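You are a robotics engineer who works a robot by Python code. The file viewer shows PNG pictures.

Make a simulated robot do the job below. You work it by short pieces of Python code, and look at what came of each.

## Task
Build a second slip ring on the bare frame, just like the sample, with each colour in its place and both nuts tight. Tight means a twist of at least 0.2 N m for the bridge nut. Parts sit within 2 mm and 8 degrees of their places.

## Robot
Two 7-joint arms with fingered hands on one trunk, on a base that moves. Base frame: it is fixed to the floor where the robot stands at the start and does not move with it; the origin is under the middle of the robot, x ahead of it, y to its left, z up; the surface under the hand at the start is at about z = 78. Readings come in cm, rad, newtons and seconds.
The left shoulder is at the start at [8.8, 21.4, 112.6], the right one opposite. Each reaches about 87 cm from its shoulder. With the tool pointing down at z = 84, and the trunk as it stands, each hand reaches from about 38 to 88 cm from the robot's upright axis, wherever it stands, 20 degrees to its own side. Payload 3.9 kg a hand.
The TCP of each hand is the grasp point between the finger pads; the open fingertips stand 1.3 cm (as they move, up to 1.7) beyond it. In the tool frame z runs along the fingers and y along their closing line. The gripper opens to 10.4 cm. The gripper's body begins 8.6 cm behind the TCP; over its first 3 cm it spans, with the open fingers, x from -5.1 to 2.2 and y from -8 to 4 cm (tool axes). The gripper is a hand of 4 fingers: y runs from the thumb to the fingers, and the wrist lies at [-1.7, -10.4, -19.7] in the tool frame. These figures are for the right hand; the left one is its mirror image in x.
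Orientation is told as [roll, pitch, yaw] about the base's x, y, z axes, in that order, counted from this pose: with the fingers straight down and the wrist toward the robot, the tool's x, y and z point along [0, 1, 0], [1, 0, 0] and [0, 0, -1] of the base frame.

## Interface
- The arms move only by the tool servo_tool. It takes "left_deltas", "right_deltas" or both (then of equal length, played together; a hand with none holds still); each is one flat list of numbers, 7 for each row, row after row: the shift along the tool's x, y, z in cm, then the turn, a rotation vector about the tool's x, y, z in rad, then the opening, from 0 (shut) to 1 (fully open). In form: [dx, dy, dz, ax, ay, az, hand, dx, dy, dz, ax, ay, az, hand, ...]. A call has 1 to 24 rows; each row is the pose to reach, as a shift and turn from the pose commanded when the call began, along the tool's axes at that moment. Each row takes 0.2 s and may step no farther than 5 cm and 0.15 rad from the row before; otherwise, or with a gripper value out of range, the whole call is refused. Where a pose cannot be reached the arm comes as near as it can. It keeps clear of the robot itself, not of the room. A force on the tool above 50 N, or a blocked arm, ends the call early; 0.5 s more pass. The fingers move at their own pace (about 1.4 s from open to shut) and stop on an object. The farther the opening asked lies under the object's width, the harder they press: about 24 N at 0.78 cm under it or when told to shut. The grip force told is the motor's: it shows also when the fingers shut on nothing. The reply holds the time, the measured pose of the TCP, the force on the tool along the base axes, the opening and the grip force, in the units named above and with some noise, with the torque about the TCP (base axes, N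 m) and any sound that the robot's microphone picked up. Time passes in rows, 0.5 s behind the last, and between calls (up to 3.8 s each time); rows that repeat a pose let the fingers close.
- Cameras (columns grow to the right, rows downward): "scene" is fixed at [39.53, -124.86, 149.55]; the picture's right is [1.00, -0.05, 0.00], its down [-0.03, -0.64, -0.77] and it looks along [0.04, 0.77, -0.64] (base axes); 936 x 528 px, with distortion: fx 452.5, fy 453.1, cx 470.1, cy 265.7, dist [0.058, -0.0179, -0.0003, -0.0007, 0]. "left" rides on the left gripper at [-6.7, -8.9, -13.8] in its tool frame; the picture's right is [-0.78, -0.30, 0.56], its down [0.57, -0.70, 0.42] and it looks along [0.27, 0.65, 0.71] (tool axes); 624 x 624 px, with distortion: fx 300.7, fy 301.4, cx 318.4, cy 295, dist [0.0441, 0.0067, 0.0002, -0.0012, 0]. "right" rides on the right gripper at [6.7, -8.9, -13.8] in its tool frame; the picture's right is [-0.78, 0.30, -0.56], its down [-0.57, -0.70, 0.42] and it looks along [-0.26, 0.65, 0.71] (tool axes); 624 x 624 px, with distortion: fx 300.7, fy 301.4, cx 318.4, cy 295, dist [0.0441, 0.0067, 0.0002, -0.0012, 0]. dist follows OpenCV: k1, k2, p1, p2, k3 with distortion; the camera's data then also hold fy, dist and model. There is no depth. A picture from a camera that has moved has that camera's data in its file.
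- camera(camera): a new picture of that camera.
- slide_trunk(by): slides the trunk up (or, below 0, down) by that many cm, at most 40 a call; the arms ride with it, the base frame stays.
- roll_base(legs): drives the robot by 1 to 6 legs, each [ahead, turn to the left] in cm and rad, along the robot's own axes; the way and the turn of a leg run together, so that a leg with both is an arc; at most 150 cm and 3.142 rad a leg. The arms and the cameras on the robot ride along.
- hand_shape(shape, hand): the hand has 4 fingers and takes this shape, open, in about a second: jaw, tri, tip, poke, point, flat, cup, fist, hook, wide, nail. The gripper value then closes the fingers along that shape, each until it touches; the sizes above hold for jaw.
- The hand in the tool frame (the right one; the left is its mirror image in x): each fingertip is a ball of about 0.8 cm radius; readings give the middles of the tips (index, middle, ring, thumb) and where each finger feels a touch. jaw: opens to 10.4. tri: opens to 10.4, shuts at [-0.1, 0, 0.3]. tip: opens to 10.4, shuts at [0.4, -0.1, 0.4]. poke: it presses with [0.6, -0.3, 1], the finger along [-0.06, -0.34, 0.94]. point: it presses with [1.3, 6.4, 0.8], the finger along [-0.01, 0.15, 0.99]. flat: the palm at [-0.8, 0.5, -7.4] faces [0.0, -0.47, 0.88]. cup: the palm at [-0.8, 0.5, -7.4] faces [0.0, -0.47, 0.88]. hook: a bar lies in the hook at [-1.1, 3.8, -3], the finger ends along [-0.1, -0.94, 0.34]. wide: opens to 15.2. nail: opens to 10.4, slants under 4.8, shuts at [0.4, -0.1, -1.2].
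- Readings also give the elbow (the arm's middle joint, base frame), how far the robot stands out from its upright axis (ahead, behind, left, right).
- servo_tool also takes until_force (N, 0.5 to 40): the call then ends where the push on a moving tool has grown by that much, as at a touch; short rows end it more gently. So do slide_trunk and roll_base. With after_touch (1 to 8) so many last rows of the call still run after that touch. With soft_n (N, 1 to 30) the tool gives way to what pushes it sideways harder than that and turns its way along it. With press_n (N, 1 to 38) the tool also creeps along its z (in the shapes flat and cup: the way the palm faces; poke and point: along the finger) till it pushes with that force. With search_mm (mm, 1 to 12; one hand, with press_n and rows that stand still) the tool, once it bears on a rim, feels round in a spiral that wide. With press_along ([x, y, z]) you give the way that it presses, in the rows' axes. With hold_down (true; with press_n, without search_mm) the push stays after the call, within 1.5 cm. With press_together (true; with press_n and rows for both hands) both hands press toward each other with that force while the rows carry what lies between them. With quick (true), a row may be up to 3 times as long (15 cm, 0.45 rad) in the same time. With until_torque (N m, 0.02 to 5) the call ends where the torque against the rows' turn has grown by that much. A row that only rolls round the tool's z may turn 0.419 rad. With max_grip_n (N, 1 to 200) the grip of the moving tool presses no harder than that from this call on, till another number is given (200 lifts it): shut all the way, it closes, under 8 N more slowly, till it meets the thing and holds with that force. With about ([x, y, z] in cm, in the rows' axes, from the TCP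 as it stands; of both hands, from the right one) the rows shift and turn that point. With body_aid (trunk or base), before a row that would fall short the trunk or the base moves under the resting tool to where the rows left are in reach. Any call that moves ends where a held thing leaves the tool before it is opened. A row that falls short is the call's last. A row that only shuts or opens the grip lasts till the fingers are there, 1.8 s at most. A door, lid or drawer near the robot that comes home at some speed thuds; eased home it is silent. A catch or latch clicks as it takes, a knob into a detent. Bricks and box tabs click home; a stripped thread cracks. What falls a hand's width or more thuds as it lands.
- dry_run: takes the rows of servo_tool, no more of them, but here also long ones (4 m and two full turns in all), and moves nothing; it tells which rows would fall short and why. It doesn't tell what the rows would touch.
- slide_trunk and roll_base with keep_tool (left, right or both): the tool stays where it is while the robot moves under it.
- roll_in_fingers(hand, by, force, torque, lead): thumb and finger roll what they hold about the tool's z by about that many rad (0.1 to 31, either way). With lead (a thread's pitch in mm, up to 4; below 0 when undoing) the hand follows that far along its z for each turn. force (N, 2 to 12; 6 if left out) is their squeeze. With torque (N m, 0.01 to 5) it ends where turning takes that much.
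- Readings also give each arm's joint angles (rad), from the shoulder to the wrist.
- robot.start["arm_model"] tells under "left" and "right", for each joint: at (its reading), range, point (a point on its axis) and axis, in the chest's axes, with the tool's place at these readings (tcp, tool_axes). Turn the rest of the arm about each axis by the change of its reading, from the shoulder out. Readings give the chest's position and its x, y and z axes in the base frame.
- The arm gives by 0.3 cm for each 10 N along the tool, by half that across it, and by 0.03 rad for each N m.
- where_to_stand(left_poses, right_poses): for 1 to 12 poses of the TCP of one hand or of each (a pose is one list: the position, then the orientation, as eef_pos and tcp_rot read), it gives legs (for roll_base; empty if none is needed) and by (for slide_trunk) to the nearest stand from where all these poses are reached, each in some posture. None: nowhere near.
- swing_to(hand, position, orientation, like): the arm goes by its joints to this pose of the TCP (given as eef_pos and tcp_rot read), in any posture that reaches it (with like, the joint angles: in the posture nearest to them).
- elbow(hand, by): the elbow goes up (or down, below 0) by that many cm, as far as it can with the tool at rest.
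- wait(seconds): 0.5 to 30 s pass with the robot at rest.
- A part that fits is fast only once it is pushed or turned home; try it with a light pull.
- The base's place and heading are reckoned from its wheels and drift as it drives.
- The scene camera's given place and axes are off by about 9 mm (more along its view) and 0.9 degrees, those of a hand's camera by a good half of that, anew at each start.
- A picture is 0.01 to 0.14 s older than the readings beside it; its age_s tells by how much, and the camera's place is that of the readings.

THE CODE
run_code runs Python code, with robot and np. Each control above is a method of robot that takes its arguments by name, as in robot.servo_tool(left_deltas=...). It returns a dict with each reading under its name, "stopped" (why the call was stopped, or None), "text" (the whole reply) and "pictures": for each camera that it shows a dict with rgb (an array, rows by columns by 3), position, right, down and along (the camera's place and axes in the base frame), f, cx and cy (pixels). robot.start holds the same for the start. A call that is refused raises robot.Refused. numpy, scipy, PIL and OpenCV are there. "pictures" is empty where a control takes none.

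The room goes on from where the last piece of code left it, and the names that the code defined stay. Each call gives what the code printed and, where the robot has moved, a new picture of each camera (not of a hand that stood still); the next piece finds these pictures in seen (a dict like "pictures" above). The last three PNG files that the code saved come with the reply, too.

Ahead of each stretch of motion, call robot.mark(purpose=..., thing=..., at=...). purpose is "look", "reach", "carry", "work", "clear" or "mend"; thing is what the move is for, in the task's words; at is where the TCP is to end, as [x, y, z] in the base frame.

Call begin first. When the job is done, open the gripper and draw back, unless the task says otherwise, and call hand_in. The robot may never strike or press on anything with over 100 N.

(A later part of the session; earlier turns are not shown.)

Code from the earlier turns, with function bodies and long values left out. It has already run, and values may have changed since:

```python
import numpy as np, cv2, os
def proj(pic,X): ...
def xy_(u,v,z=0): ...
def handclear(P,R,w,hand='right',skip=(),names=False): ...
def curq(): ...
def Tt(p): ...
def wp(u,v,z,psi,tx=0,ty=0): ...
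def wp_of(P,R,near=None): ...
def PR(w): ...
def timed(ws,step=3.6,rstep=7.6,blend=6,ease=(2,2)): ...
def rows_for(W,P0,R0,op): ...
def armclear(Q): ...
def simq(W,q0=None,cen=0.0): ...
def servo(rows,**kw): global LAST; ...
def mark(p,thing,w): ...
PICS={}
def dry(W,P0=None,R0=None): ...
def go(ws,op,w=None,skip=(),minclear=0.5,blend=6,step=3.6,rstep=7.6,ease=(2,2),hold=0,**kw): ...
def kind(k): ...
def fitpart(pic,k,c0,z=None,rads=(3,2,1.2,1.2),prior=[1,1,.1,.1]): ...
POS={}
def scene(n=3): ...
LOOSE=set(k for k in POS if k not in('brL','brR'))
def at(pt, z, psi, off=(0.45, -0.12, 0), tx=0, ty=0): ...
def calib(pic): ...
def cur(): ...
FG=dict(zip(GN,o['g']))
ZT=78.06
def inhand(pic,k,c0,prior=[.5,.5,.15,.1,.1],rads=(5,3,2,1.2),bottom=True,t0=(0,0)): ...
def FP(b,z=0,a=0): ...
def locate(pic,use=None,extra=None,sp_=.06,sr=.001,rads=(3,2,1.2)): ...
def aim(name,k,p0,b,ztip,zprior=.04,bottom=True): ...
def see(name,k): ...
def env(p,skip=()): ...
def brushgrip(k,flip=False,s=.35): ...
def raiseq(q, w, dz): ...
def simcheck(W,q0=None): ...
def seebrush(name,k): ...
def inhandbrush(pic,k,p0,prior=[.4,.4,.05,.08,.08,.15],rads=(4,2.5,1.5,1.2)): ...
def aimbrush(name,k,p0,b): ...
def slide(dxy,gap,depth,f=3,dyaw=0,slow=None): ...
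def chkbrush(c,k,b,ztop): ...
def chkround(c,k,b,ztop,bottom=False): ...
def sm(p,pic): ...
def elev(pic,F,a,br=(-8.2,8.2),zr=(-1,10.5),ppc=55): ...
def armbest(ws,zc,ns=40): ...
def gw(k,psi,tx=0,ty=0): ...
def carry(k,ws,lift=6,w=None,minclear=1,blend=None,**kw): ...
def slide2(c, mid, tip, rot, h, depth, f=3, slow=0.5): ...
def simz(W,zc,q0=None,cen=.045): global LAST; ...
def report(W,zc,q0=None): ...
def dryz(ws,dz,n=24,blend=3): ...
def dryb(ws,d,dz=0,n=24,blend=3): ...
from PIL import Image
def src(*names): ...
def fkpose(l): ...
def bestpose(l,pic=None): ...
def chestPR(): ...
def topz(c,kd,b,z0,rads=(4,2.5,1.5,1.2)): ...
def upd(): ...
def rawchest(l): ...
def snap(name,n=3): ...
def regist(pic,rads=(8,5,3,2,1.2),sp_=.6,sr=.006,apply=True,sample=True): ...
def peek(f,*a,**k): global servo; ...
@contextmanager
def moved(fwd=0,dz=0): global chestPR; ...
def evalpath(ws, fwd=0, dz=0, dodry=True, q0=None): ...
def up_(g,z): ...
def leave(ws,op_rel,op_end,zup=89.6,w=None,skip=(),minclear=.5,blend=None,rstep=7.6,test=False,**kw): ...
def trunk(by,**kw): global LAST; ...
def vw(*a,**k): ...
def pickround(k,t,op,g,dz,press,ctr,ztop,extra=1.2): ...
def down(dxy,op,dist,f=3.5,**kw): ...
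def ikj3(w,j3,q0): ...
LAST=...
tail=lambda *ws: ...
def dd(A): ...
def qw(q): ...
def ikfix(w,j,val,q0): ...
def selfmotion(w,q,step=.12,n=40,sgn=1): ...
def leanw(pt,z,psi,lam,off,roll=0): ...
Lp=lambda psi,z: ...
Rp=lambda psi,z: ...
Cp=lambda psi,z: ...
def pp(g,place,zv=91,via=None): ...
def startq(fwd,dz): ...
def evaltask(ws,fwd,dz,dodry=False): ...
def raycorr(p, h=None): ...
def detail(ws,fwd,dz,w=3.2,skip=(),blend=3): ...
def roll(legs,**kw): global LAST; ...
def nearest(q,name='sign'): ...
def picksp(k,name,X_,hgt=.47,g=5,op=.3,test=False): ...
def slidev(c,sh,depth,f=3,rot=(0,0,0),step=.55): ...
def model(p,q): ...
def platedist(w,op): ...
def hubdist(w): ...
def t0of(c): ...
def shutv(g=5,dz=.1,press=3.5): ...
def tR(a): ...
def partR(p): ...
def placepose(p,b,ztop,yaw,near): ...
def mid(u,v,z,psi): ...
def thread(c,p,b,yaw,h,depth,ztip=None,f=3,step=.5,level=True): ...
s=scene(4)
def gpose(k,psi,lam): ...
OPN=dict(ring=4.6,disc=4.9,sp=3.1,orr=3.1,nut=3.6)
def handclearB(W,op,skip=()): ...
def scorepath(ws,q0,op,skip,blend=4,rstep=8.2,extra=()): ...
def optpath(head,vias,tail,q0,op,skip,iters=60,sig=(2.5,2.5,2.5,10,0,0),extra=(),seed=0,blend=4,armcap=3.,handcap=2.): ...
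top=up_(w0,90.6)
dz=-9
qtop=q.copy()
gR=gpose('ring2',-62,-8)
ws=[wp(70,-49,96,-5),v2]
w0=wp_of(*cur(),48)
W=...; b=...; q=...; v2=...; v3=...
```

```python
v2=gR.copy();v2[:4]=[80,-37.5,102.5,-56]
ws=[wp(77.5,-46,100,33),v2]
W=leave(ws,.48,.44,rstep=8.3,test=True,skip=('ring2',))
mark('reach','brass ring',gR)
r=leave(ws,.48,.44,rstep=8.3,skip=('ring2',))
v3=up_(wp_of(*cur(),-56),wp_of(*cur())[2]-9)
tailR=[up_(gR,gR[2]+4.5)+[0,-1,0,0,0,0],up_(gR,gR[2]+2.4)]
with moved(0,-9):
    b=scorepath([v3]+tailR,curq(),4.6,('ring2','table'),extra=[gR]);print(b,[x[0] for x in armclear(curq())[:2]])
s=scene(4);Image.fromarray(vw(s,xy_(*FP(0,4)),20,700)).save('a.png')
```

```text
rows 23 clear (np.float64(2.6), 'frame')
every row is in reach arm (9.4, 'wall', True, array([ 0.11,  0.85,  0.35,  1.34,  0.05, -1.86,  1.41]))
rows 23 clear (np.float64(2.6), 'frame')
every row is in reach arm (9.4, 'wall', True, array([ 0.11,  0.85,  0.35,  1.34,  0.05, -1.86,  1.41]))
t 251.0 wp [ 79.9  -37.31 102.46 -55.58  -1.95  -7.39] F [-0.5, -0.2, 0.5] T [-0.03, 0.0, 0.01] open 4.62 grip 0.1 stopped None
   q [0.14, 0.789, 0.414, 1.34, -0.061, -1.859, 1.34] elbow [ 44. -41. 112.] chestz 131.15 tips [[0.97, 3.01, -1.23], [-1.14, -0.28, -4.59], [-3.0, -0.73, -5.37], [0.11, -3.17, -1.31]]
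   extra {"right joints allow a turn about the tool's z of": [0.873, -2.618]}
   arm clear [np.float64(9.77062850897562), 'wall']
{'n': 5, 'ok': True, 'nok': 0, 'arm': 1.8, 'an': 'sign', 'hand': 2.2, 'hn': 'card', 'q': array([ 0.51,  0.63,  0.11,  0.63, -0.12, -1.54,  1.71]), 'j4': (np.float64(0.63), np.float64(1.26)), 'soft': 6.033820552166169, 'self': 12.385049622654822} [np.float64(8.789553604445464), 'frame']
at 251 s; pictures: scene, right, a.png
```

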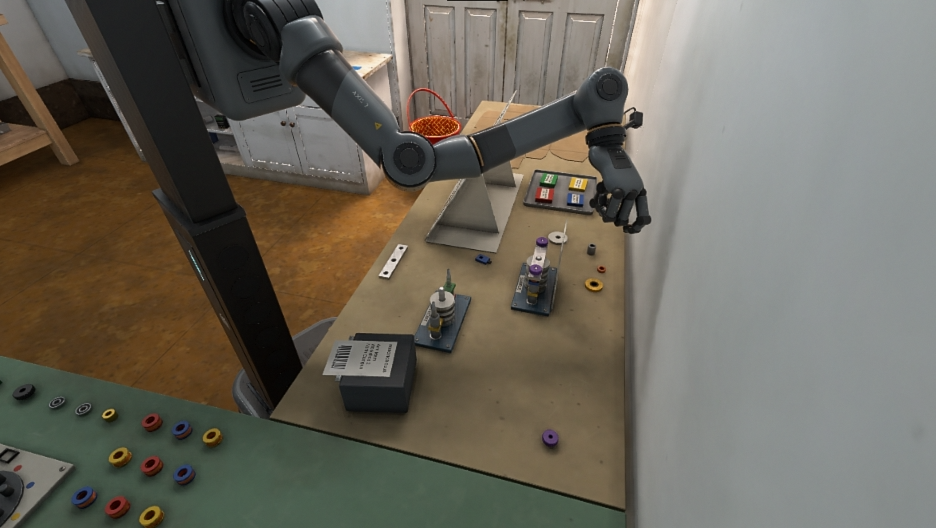

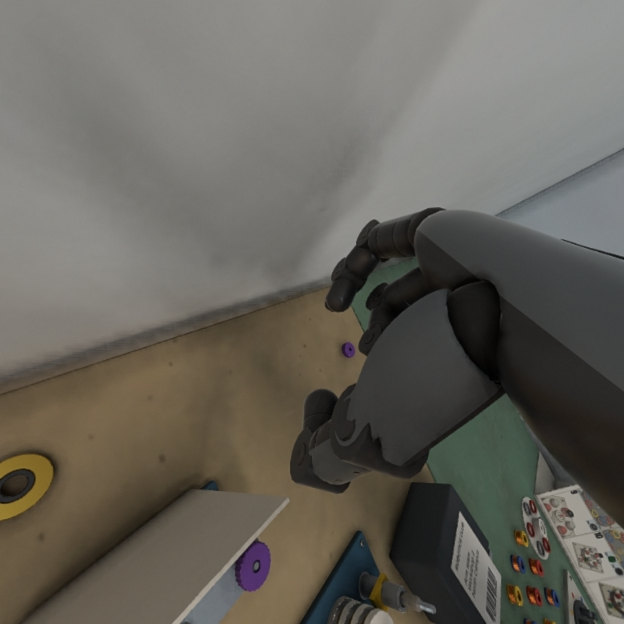

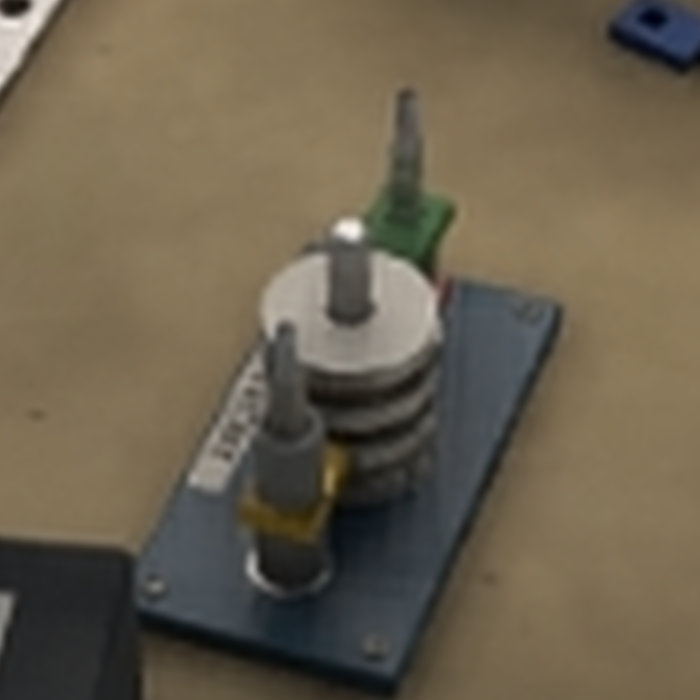

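```python
_=topz(s,'disc',0,5.7)
r=trunk(-10)
b=scorepath([wp_of(*cur(),-56)]+tailR,curq(),4.6,('ring2','table'),extra=[gR]);print(b)
assert b['arm']>1.7
r=go(tailR,.44,blend=3,skip=('ring2',),w=4.6,ease=(1,2))
X_,t=see('hov_ring2','ring2')
```

```text
disc top [5.6] 71 80 0.18
t 252.8 wp [ 79.96 -37.25  92.45 -55.41  -2.01  -7.39] F [0.4, -0.3, 0.3] T [0.0, 0.01, 0.0] open 4.62 grip 0.0 stopped None
   q [0.136, 0.792, 0.408, 1.337, -0.052, -1.854, 1.346] elbow [ 44. -41. 103.] chestz 121.07 tips [[0.97, 3.01, -1.23], [-1.14, -0.28, -4.59], [-3.0, -0.73, -5.37], [0.11, -3.17, -1.31]]
{'n': 5, 'ok': True, 'nok': 0, 'arm': 2.3, 'an': 'sign', 'hand': 2.2, 'hn': 'card', 'q': array([ 0.49,  0.64,  0.12,  0.69, -0.12, -1.58,  1.7 ]), 'j4': (np.float64(0.69), np.float64(1.26)), 'soft': 6.186195261984269, 'self': 12.446483352115774}
rows 7 clear (np.float64(2.2), 'card') every row is in reach arm (2.7, 'sign', True, array([ 0.47,  0.65,  0.15,  0.79, -0.13, -1.65,  1.67]))
t 254.7 wp [ 80.12 -26.43  80.07 -61.88  -2.01  -7.96] F [-0.2, -0.2, -1.1] T [-0.01, 0.01, -0.03] open 4.62 grip 0.0 stopped None
   q [0.468, 0.649, 0.152, 0.785, -0.133, -1.656, 1.669] elbow [ 45. -31. 102.] chestz 121.07 tips [[0.97, 3.01, -1.23], [-1.14, -0.28, -4.59], [-3.0, -0.73, -5.37], [0.11, -3.17, -1.31]]
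   extra {"right joints allow a turn about the tool's z of": [0.175, -2.443]}
   arm clear [np.float64(2.670469477327706), 'sign']
ring2 at [ 80.72 -26.39  78.86] was [ 80.77 -26.26  78.86] [1.93 1.  ] 83 0.2 tool [0.78 0.1  1.15]
at 255 s; pictures: scene, right, left, a.png
```

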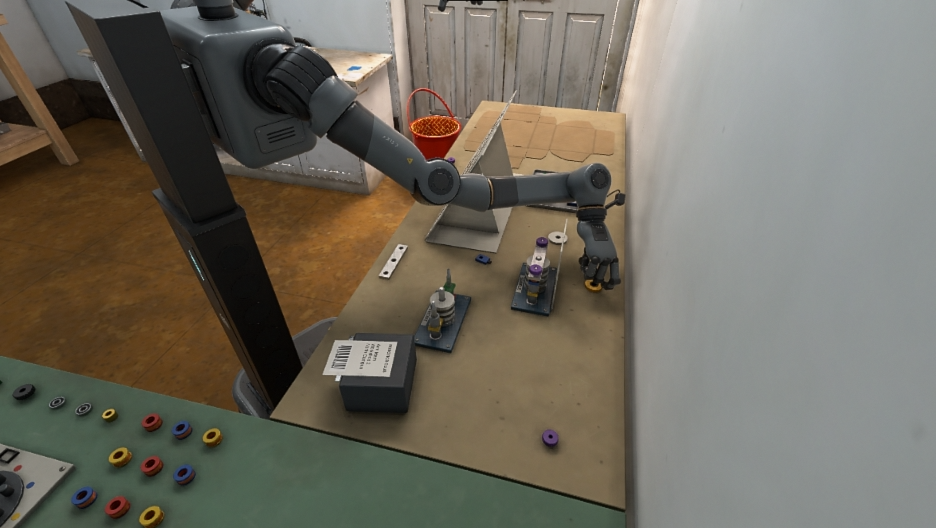

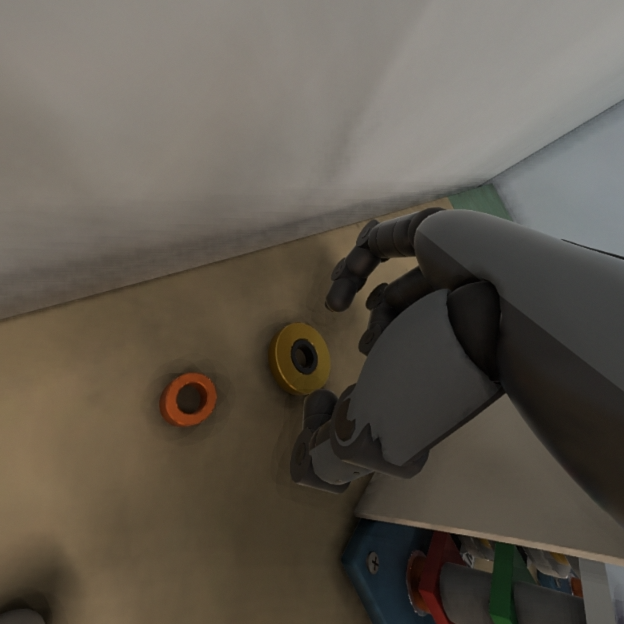

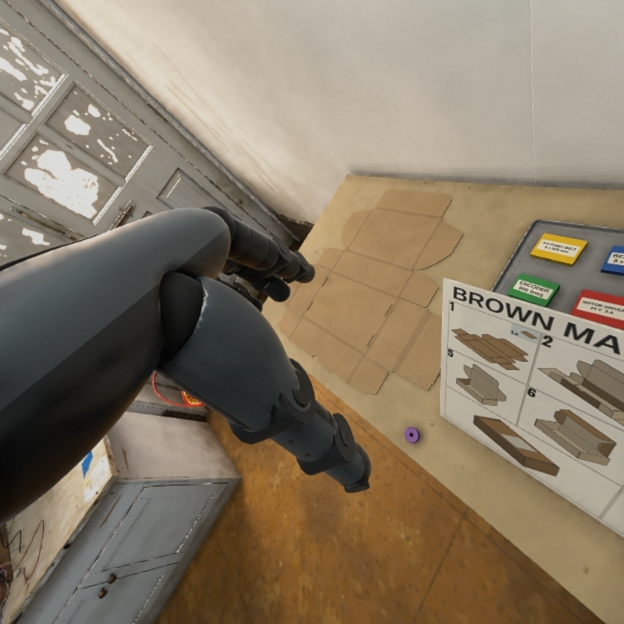

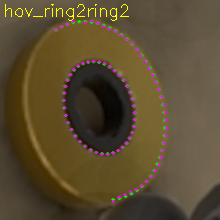

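```python
POS['ring2'][:2]=X_[:2]
c=calib(PICS['hov_ring2'])
X2,r_,inf,im=fitpart(c,'or1',xy_(*POS['or1']),rads=(6,4,2.5,1.2));print(Tt(X2).round(2),r_.round(2),inf['n'])
gR=leanw(POS['ring2'],ZT+.8,-62,-8,(.48,.03,-1.2),roll=-1.3);print(gR.round(2))
pl=leanw(FP(0),88.75+.8,48,-8,(.48,.03,-1.2),roll=-1.3)
qg=simq([gR],None,.045)[0][-1];LOOSE.discard('ring2')
m1=gR.copy();m1[:4]=[80.5,-39,86,-45];m2=gR.copy();m2[:4]=[68,-47,91,0]
vs,b=optpath([gR,up_(gR,gR[2]+3.5)],[m1,m2],[up_(pl,pl[2]+1.2)+[3,-.5,0,-8,0,0],pl],qg,3.6,('table',),iters=70,extra=[up_(pl,85.5)],armcap=2.3,handcap=1.6);print(vs,b)
wsR=[up_(gR,gR[2]+3.5)]+vs+[up_(pl,pl[2]+1.2)+[3,-.5,0,-8,0,0],pl]
D=timed([gR]+wsR,rstep=8.3,step=4.2,blend=[2,4,4,3],ease=(2,2));print(len(D),dd(np.vstack([wp_of(*cur(),-62),gR,D,up_(pl,85.5)])))
print([handclear(*PR(up_(pl,z)),4.4,names=True) for z in (87,86,85.5,85)])
```

```text
[ 82.3  -20.06  78.86] [1.   0.61] 84
[ 80.18 -26.72  77.73 -61.7   -3.18  -7.46]
[array([ 80.4, -32.6,  88.8, -48. ,  -3.2,  -7.5]), array([ 79.4, -44.5,  93.9, -16.3,  -3.2,  -7.5])] {'n': 16, 'ok': False, 'nok': 1, 'arm': 3.4, 'an': 'sign', 'hand': 0.3, 'hn': 'frame', 'q': array([-1.09,  0.  ,  0.76,  2.45,  1.06, -0.98, -0.65]), 'j4': (np.float64(0.87), np.float64(2.48)), 'soft': 6.409609112467333, 'self': 2.1108525813470713}
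17 every row is in reach
[(np.float64(1.6), 'frame'), (np.float64(0.7), 'frame'), (np.float64(0.3), 'frame'), (np.float64(0.0), 'frame')]
at 255 s; pictures: scene
```

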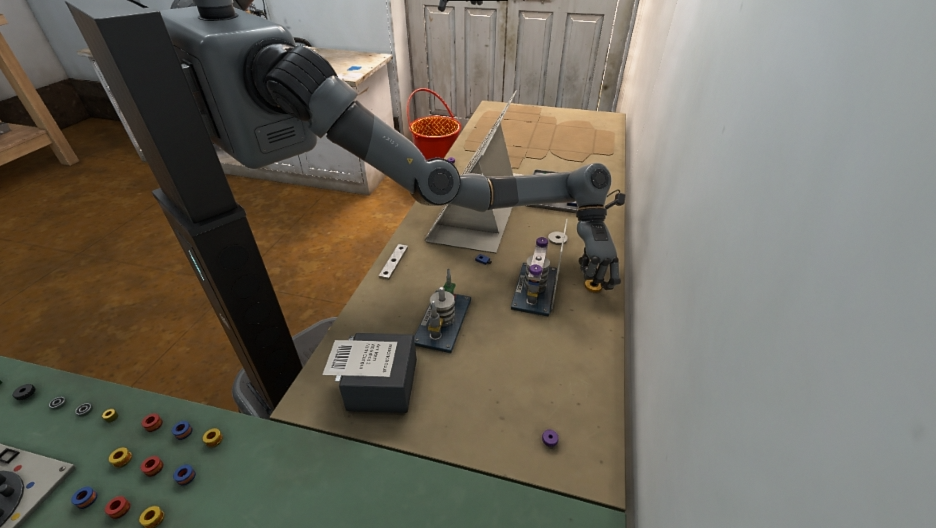

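```python
def descend(c,g,op,f=3.5,**kw):
    w0=wp_of(c['P'],c['R'],g[3]);d=w0[2]-g[2]
    zs=list(np.arange(.45,d-.25,.5)[::-1])+[.2,.05,-.1,-.25,-.4]
    W=[up_(w0+(g-w0)*min(1,(i+1)/2),g[2]+z) for i,z in enumerate(zs)];t=dry(W,c['P'],c['R']);assert t.startswith('every'),t
    return servo(rows_for(W,c['P'],c['R'],op),until_force=f,**kw)
r=descend(c,gR,.44,max_grip_n=6)
assert r['right_eef_pos'][2]<78.0
shutv(6,dz=.14,press=4)
c=calib(snap('in_ring2'));t0=t0of(c);ztop=((xy_(*POS['ring2'])-c['P'])@c['R'])
HP,inf,im=inhand(PICS['in_ring2'],'ring',ztop,prior=[.5,.5,.04,.1,.1],t0=t0);print('held',HP[:3].round(2),np.degrees(HP[3:]).round(1),inf['n'],ztop.round(2),np.degrees(t0).round(1));Image.fromarray(im).save('b.png')
pl=leanw(FP(0),88.85+.8,51,-8,tuple(HP[:3]),roll=-1.3)
wsR=[up_(wp_of(*cur(),-62),gR[2]+3.5)]+vs+[up_(pl,pl[2]+1.2)+[3,-.5,0,-7,0,0],pl]
mark('carry','brass ring',up_(pl,86))
r=go(wsR,0,rstep=8.3,step=4.2,blend=[2,4,4,3],ease=(2,2),skip=('table',),minclear=1)
sh,HP2,c=aim('aim_R4','ring',HP,0,FG['hz'])
p,inf,im=inhand(PICS['aim_R4'],'ring',HP2[:3],prior=[.5,.5,.3,.2,.2],t0=HP2[3:]);print('free',p[:3].round(2),np.degrees(p[3:]).round(1),inf['n'],round(inf['rms'],2))
p,inf,im=inhand(PICS['in_ring2'],'ring',HP[:3],prior=[.5,.5,.3,.2,.2],t0=HP[3:]);print('free at pick',p[:3].round(2),np.degrees(p[3:]).round(1),inf['n'],round(inf['rms'],2))
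```

```text
t 257.0 wp [ 80.29 -26.41  77.85 -62.05  -2.69  -7.45] F [0.1, 0.5, 0.5] T [0.01, 0.02, 0.0] open 4.62 grip 0.0 stopped stopped in row 9 (right hand): the force on the tool changed by as much as was asked; the commanded pose now lies on the row's line, as far along as the tool got
   q [0.485, 0.635, 0.124, 0.703, -0.14, -1.587, 1.71] elbow [ 44. -30. 103.] chestz 121.07 tips [[0.97, 3.01, -1.23], [-1.14, -0.28, -4.59], [-3.0, -0.73, -5.37], [0.11, -3.17, -1.31]]
   extra {'right_touch': [None, None, None, [0.63, -2.68, -0.43]], "right joints allow a turn about the tool's z of": [0.175, -2.443], 'stopped in row 9 (right hand)': "the force on the tool changed by as much as was asked; the commanded pose now lies on the row's line, as far along as the tool got"}
t 258.1 wp [ 80.27 -26.56  77.61 -62.05  -2.69  -7.45] F [0.3, 0.9, 2.5] T [0.08, 0.0, 0.04] open 3.62 grip 5.9 stopped None
   q [0.489, 0.635, 0.122, 0.695, -0.14, -1.581, 1.712] elbow [ 45. -30. 102.] chestz 121.07 tips [[0.78, 2.4, -1.22], [-1.14, -0.23, -4.81], [-2.96, -0.66, -5.64], [0.07, -2.69, -1.38]]
   extra {'left_mean force': [0.44, -0.2, 0.08], 'right_mean force': [0.03, 0.9, 2.46], 'right_touch': [[0.93, 1.78, -1.2], None, None, [0.14, -2.32, -1.01]], "right joints allow a turn about the tool's z of": [0.175, -2.443]}
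held [ 0.38 -0.   -1.14] [0.4 5.7] 109 [ 0.37  0.09 -1.16] [2.7 7.4]
rows 17 clear (np.float64(1.7), 'frame') every row is in reach arm (2.5, 'sign', False, array([-1.12,  0.05,  0.84,  2.48,  1.18, -1.03, -0.66]))
t 262.3 wp [ 50.4  -45.6   88.53  51.51  -3.32  -8.08] F [-0.5, 0.2, 1.2] T [0.05, -0.02, 0.02] open 1.83 grip 0.1 stopped stopped in row 17 (right hand): the held thing left the tool; the commanded pose is now the measured one
   q [-1.096, 0.014, 0.859, 2.505, 1.159, -1.061, -0.682] elbow [  7. -57. 106.] chestz 121.11 tips [[0.78, 1.37, -1.18], [-1.07, -0.28, -4.6], [-3.05, -0.77, -5.4], [0.0, -1.7, -1.3]]
   extra {"right joints allow a turn about the tool's z of": [0.0, -3.491], 'stopped in row 17 (right hand)': 'the held thing left the tool; the commanded pose is now the measured one'}
   arm clear [np.float64(15.88338105687436), 'frame']
locate aim_R4 [-0.06 -0.03 -0.04] [0.0003 0.0005 0.    ] 162 0.27
part [ 0.16  0.01 -1.14] [1.1 5.8] 16 0.24 under [ 0.24 -0.01 -0.35] tip [0.78 0.   0.8 ] shift [0.54 0.01 1.15] touch None
free [ 0.13 -0.05 -1.15] [3.6 6.6] 18 0.25
free at pick [ 0.29  0.14 -0.94] [-0.4  4.5] 110 0.27
at 263 s; pictures: scene, right, b.png, a.png
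```

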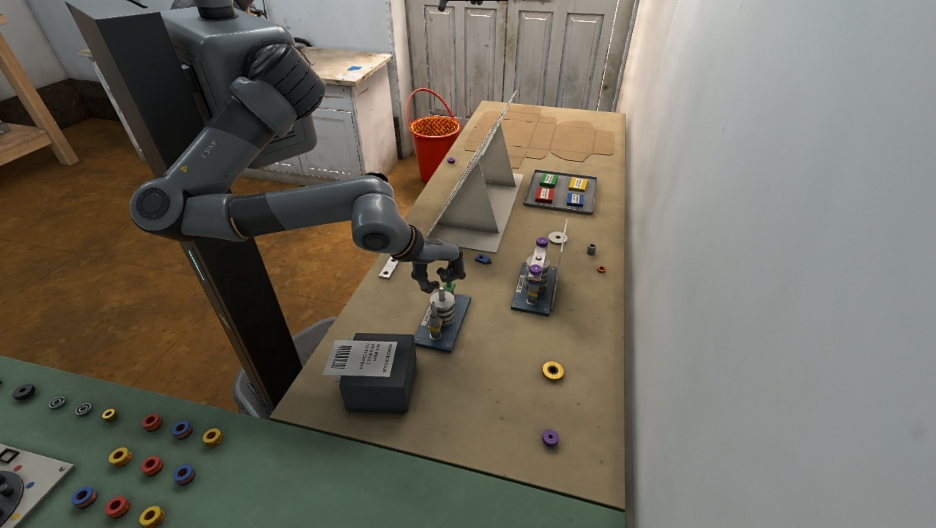

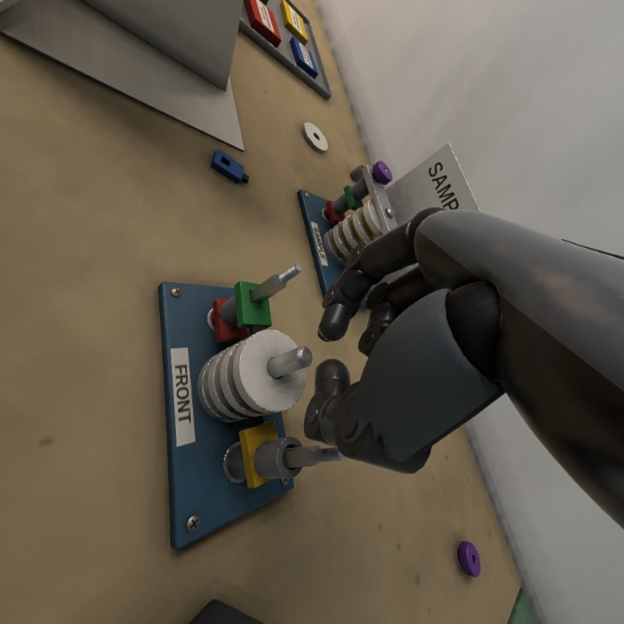

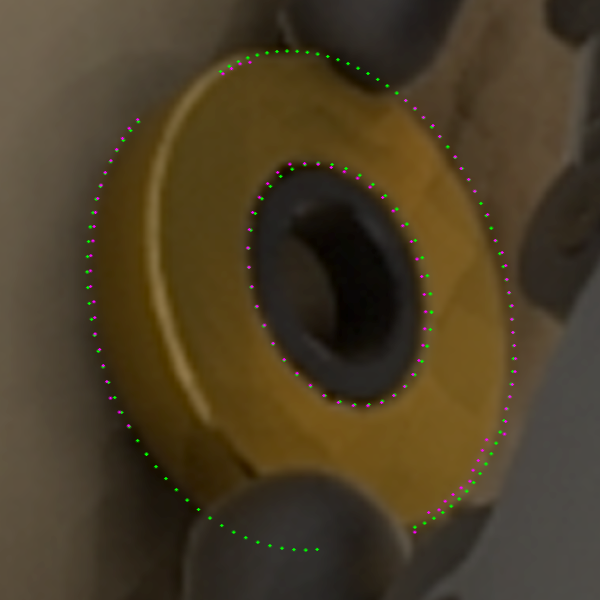

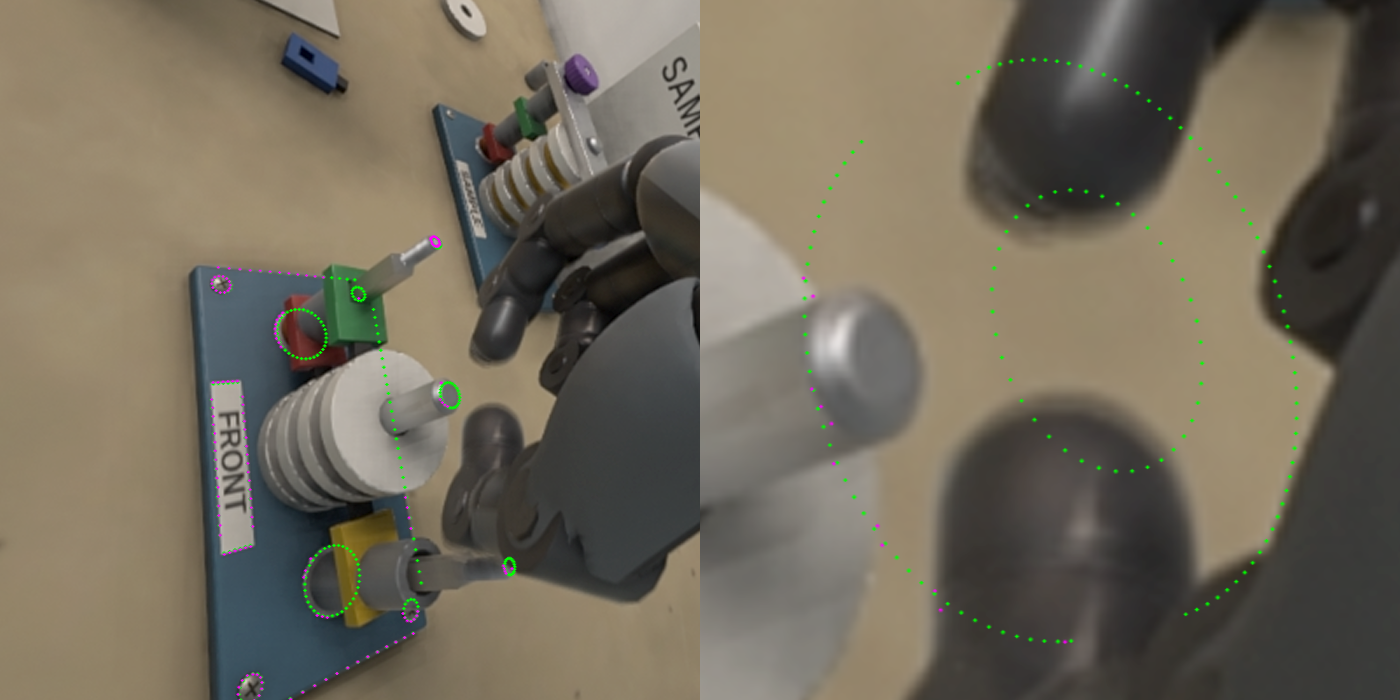

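```python
print(LAST['text'][-400:])
s=scene(4)
def backproj(pic,px,z):
    from scipy.optimize import least_squares
    f=lambda p:np.ravel(proj(pic,np.array([xy_(p[0],p[1],z)])))-px
    return least_squares(f,[60,-40]).x
p=backproj(s,np.array([553,369.5]),78.86);print(p)
X_,r_,inf,im=fitpart(s,'ring2',xy_(p[0],p[1],78.86),rads=(3,2,1.2,1.2));print(Tt(X_).round(2),r_.round(2),inf['n'],inf['rms'])
POS['ring2']=Tt(X_);LOOSE.add('ring2')
for k in ['or1','sp2','disc1','nut1']:
    X2,r_,inf,_=fitpart(s,k,xy_(*POS[k]));print(k,(Tt(X2)-POS[k]).round(2))
Image.fromarray(np.hstack([vw(s,xy_(*POS['ring2']),10,600),vw(s,xy_(69,-30.5,84),26,600)])).save('a.png')
```

```text
w a turn about the tool's z of: [0.0, -3.491]
trunk travel left (down, up): [-66.4, 27.6]
robot x, y, heading: [-9.53, -28.38, 0.725]
stands out: [67.8, 27.0, 29.9, 55.9]
chest position: [-9.39, -28.55, 121.11]
chest axes: [[0.747, 0.6648, -0.0002], [-0.6648, 0.747, 0.0], [0.0001, 0.0001, 1.0]]
stopped in row 17 (right hand): the held thing left the tool; the commanded pose is now the measured one
[ 74.10704818 -52.98756098]
[ 73.82 -52.93  78.86] [2.29 0.94] 82 0.16391048804839833
or1 [0.   0.05 0.  ]
sp2 [0.07 0.02 0.  ]
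disc1 [ 0.06 -0.04  0.  ]
nut1 [-0.02 -0.21  0.  ]
at 263 s; pictures: a.png
```

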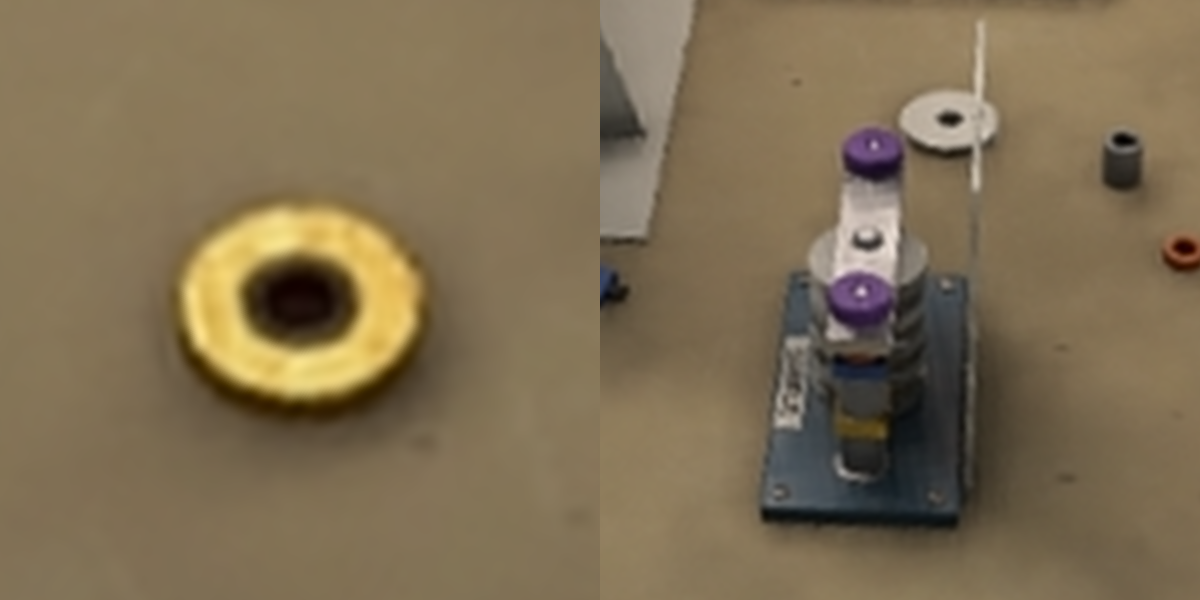

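```python
gR=gw('ring2',49);hR=up_(gR,gR[2]+2.4)
mark('mend','brass ring',gR)
w0=wp_of(*cur(),50)
r=go([w0+[5,-1,1,0,2,4],wp(71,-52,86,49),hR],.44,blend=[2,4],skip=('ring2',),w=4.6,minclear=.5)
X_,t=see('hov_ring2c','ring2')
```

```text
rows 10 clear (np.float64(1.2), 'frame') every row is in reach arm (10.7, 'printer', True, array([-0.49,  0.75,  0.9 ,  1.26,  1.35, -1.16, -0.92]))
t 265.3 wp [ 74.29 -53.15  79.74  49.16   0.     0.  ] F [-0.2, 0.0, 0.0] T [-0.02, 0.0, -0.01] open 4.64 grip 0.0 stopped None
   q [-0.503, 0.757, 0.895, 1.265, 1.356, -1.155, -0.922] elbow [ 34. -56. 104.] chestz 120.89 tips [[1.03, 2.99, -1.15], [-1.14, -0.35, -4.41], [-3.05, -0.77, -5.4], [0.0, -3.22, -1.37]]
   extra {"right joints allow a turn about the tool's z of": [3.142, -0.698]}
   arm clear [np.float64(10.872032118666525), 'printer']
ring2 at [ 73.81 -52.79  78.86] was [ 73.82 -52.93  78.86] [1.98 1.  ] 82 0.21 tool [0.64 0.11 1.04]
at 265 s; pictures: scene, right, a.png
```

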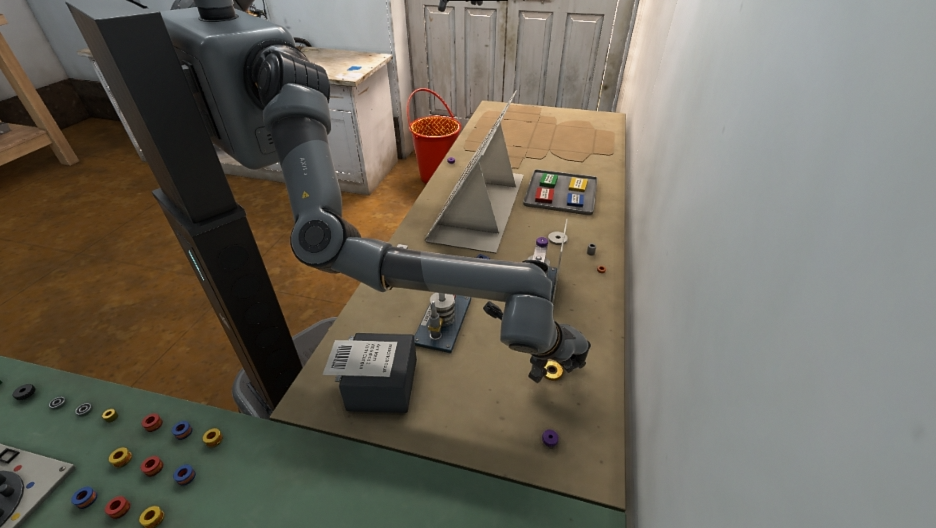

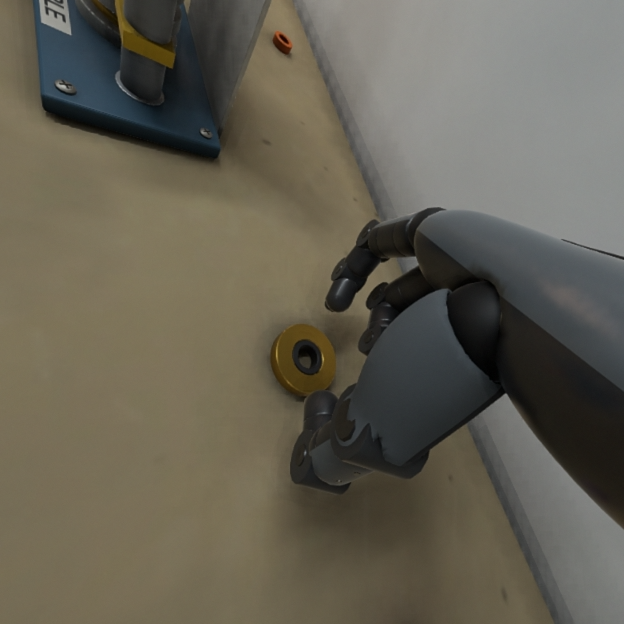

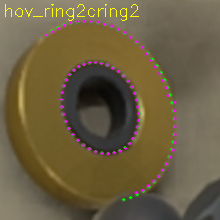

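```python
pl=at(FP(0),88.8+.8,49,(.5,0,-1.2))
W=timed([wp_of(*cur()),gR,up_(gR,83),wp(58,-47.5,90.3,49),pl,up_(pl,85.5)],blend=3,ease=(0,0));print(dry(W),simcheck(W));assert dry(W).startswith('every')
HP=pickround('ring2',t,.44,6,.15,4.5,(.5,.02),-1.22,1.22)
tch=LAST['right_touch'];print(tch)
```

```text
every row is in reach (11.2, 'printer', True, array([-0.97,  0.03,  0.87,  2.39,  1.15, -1.2 , -0.63]))
t 267.6 wp [ 74.23 -53.01  77.71  49.16   0.    -0.11] F [1.0, 0.9, 1.9] T [0.05, 0.01, -0.02] open 4.43 grip 0.0 stopped stopped in row 8 (right hand): the force on the tool changed by as much as was asked; the commanded pose now lies on the row's line, as far along as the tool got
   q [-0.468, 0.75, 0.869, 1.21, 1.349, -1.126, -0.962] elbow [ 35. -55. 103.] chestz 120.89 tips [[0.95, 2.89, -1.23], [-1.14, -0.35, -4.41], [-3.05, -0.77, -5.4], [0.13, -3.08, -1.3]]
   extra {'right_touch': [[1.41, 2.61, -0.25], None, None, None], "right joints allow a turn about the tool's z of": [3.142, -0.524], 'stopped in row 8 (right hand)': "the force on the tool changed by as much as was asked; the commanded pose now lies on the row's line, as far along as the tool got"}
t 268.7 wp [ 74.21 -52.92  77.43  49.16   0.     0.  ] F [-0.8, 0.8, 3.4] T [0.04, -0.01, 0.02] open 3.6 grip 6.2 stopped None
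   q [-0.466, 0.75, 0.869, 1.203, 1.349, -1.124, -0.965] elbow [ 34. -55. 103.] chestz 121.04 tips [[0.9, 2.4, -1.23], [-1.14, -0.37, -4.82], [-2.9, -0.68, -5.74], [0.08, -2.81, -1.36]]
   extra {'left_mean force': [-0.27, -0.22, 0.16], 'right_mean force': [0.64, 0.98, 2.85], 'right_touch': [[1.0, 1.93, -0.89], None, None, [0.18, -2.08, -1.19]], "right joints allow a turn about the tool's z of": [3.142, -0.524]}
held [ 0.44  0.03 -1.23] [ 3.3 -3.3] 118 0.27
[[1.0, 1.93, -0.89], None, None, [0.18, -2.08, -1.19]]
at 269 s; pictures: scene, right, b.png
```

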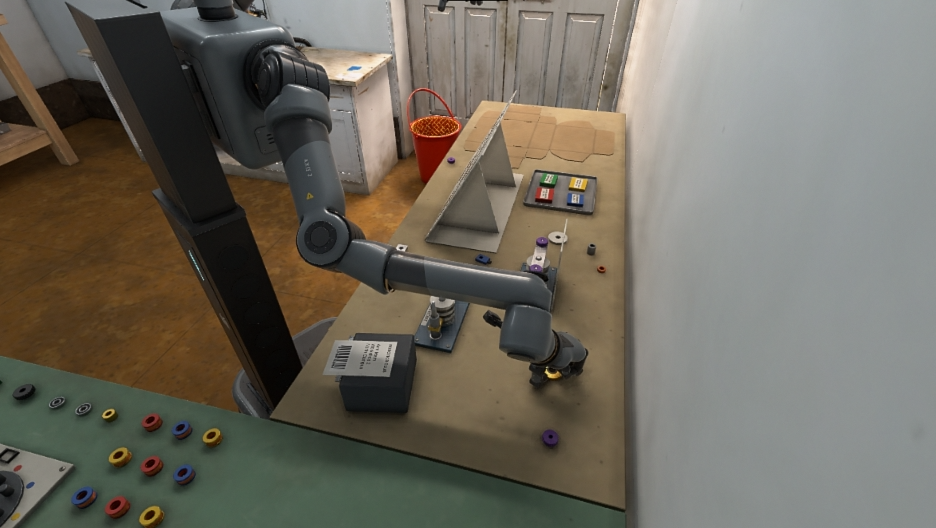

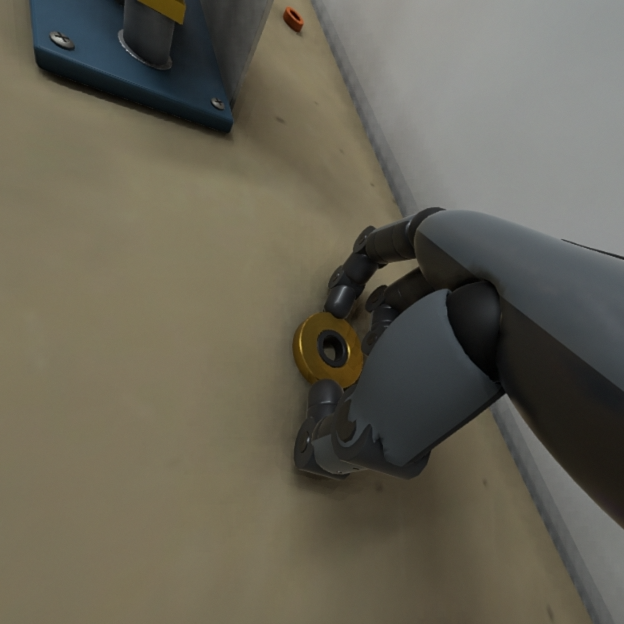

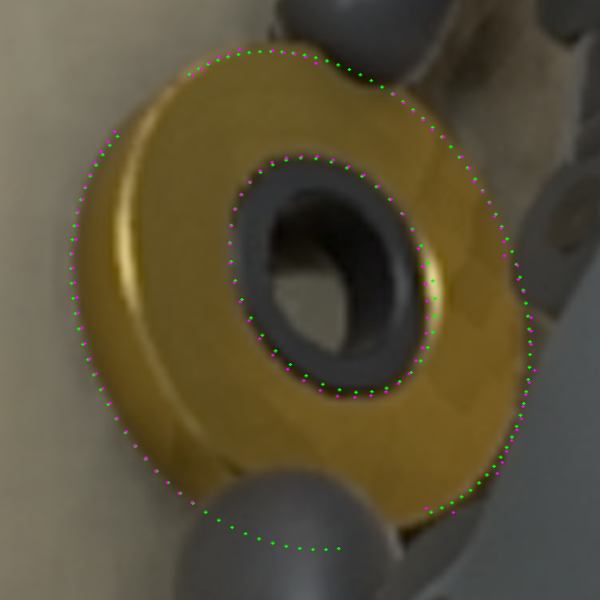

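```python
HP=np.array([.52,-.06,-1.3,0,0])
pl=at(FP(0),88.9+.8,49,tuple(HP[:3]))
mark('carry','brass ring',up_(pl,85.8))
r=carry('ring2',[wp(58,-47.5,90.3,49),pl],lift=6)
sh,HP2,c=aim('aim_R4b','ring',np.array([.5,-.06,-1.2,0,0]),0,FG['hz'])
p,inf,im=inhand(PICS['aim_R4b'],'ring',HP2[:3],prior=[.5,.5,.3,.2,.2],t0=HP2[3:]);print('free',p[:3].round(2),np.degrees(p[3:]).round(1),inf['n'],round(inf['rms'],2))
p1,inf,im=inhand(PICS['in_ring2'],'ring',HP[:3],prior=[.5,.5,.3,.2,.2]);print('free at pick',p1[:3].round(2),np.degrees(p1[3:]).round(1),inf['n'],round(inf['rms'],2))
```

```text
rows 12 clear (np.float64(1.4), 'frame') every row is in reach arm (10.0, 'printer', True, array([-0.98,  0.05,  0.94,  2.45,  1.2 , -1.25, -0.58]))
t 271.5 wp [ 50.27 -45.35  88.35  48.99   0.06   0.06] F [0.6, 0.7, -0.3] T [-0.01, -0.02, 0.04] open 3.44 grip 6.1 stopped None
   q [-0.965, 0.038, 0.948, 2.45, 1.187, -1.272, -0.579] elbow [ 10. -56. 104.] chestz 121.03 tips [[0.9, 2.4, -1.23], [-1.07, -0.35, -5.69], [-3.03, -0.52, -6.38], [-0.02, -2.62, -1.26]]
   extra {'right_touch': [[0.81, 1.79, -1.12], None, None, [0.15, -1.98, -1.22]], "right joints allow a turn about the tool's z of": [0.175, -3.316]}
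   arm clear [np.float64(15.519443155325426), 'frame']
locate aim_R4b [-0.09 -0.07 -0.03] [ 0.0004  0.0004 -0.0002] 152 0.25
part [ 0.44  0.02 -1.16] [-0.2  0.6] 127 0.22 under [ 0.44  0.02 -0.36] tip [ 0.39 -0.02  0.68] shift [-0.06 -0.04  1.04] touch [[0.81, 1.79, -1.12], None, None, [0.15, -1.98, -1.22]]
free [ 0.4   0.07 -1.09] [-0.5  0.2] 129 0.2
free at pick [ 0.49 -0.03 -1.33] [ 4.  -2.6] 124 0.28
at 272 s; pictures: scene, right, a.png
```

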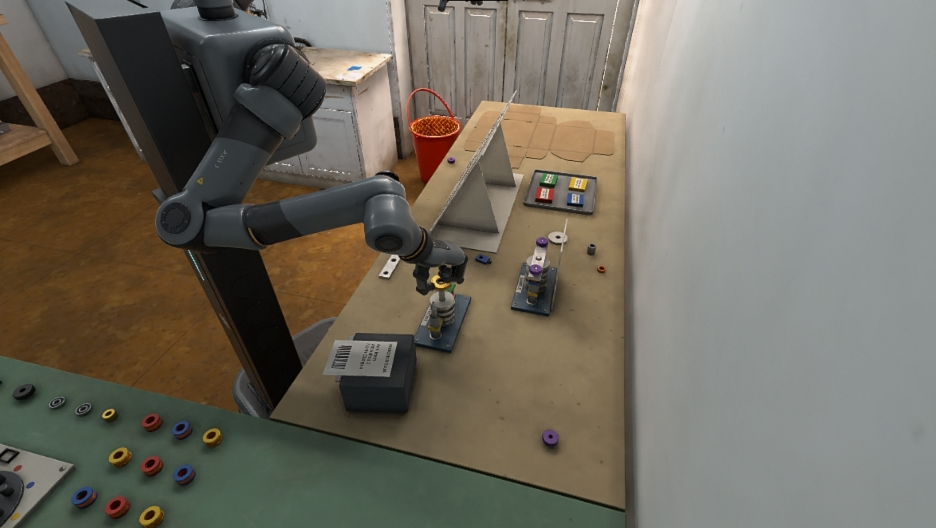

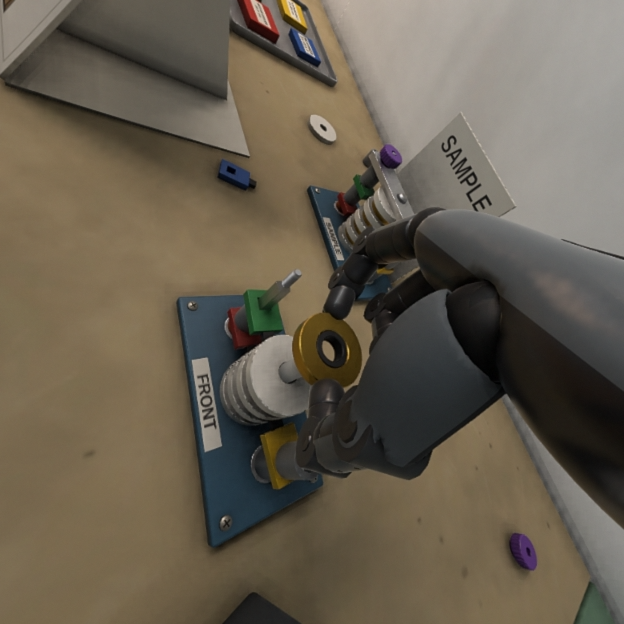

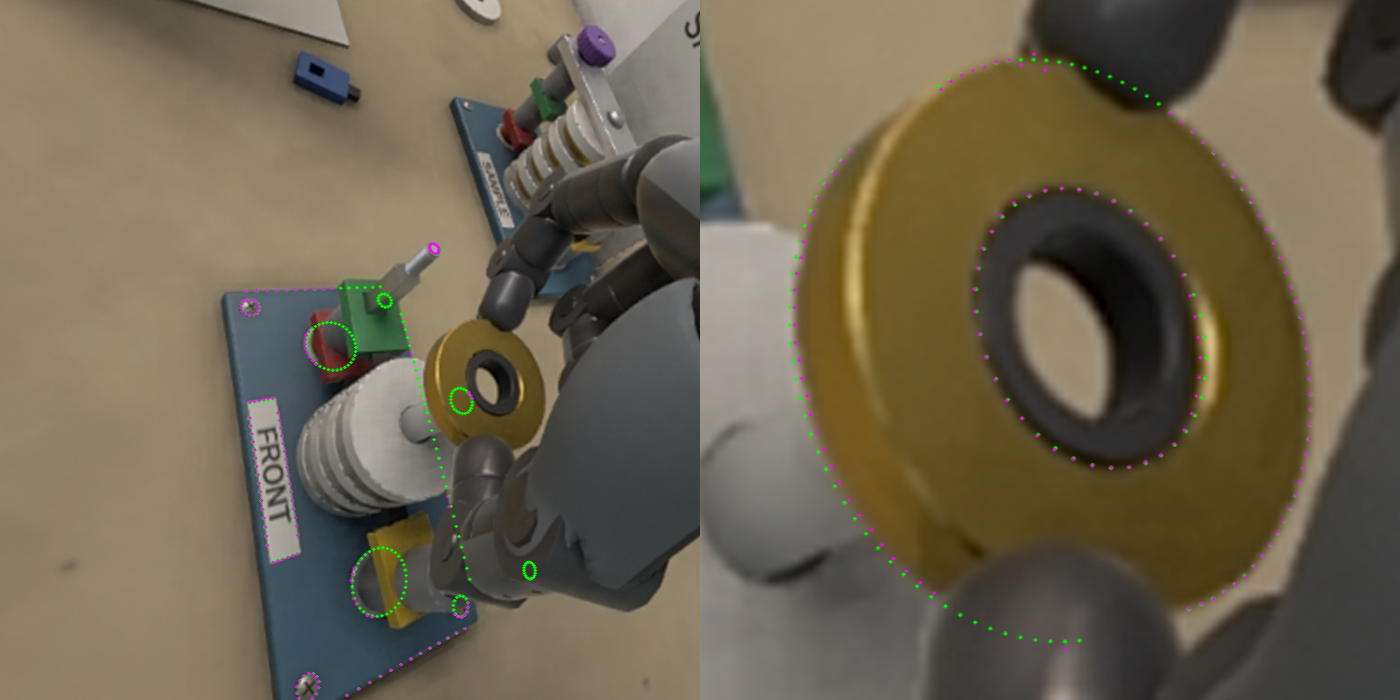

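```python
r=slidev(c,np.array([-.08,-.02,1.08]),3.3,step=.6)
c=locate(snap('on_R4'));Image.fromarray(vw(c,xy_(*FP(0,6)),12,700)).save('a.png')
```

```text
gap 1.08 lat [-0.08 -0.02 -0.  ]
t 273.5 wp [ 50.28 -45.51  85.08  48.99   0.17   0.11] F [-1.4, 0.3, 0.4] T [0.0, -0.02, 0.02] open 3.43 grip 6.6 stopped None
   q [-0.942, 0.017, 0.883, 2.382, 1.134, -1.225, -0.635] elbow [ 10. -56. 103.] chestz 121.03 tips [[0.9, 2.4, -1.23], [-1.07, -0.35, -5.69], [-3.03, -0.52, -6.38], [-0.02, -2.62, -1.26]]
   extra {'right_touch': [[0.79, 1.89, -1.21], None, None, [0.2, -2.04, -1.14]], "right joints allow a turn about the tool's z of": [0.349, -3.316]}
locate on_R4 [-0.01 -0.04 -0.01] [ 0.0006  0.0002 -0.0002] 156 0.26
at 273 s; pictures: scene, right, a.png
```

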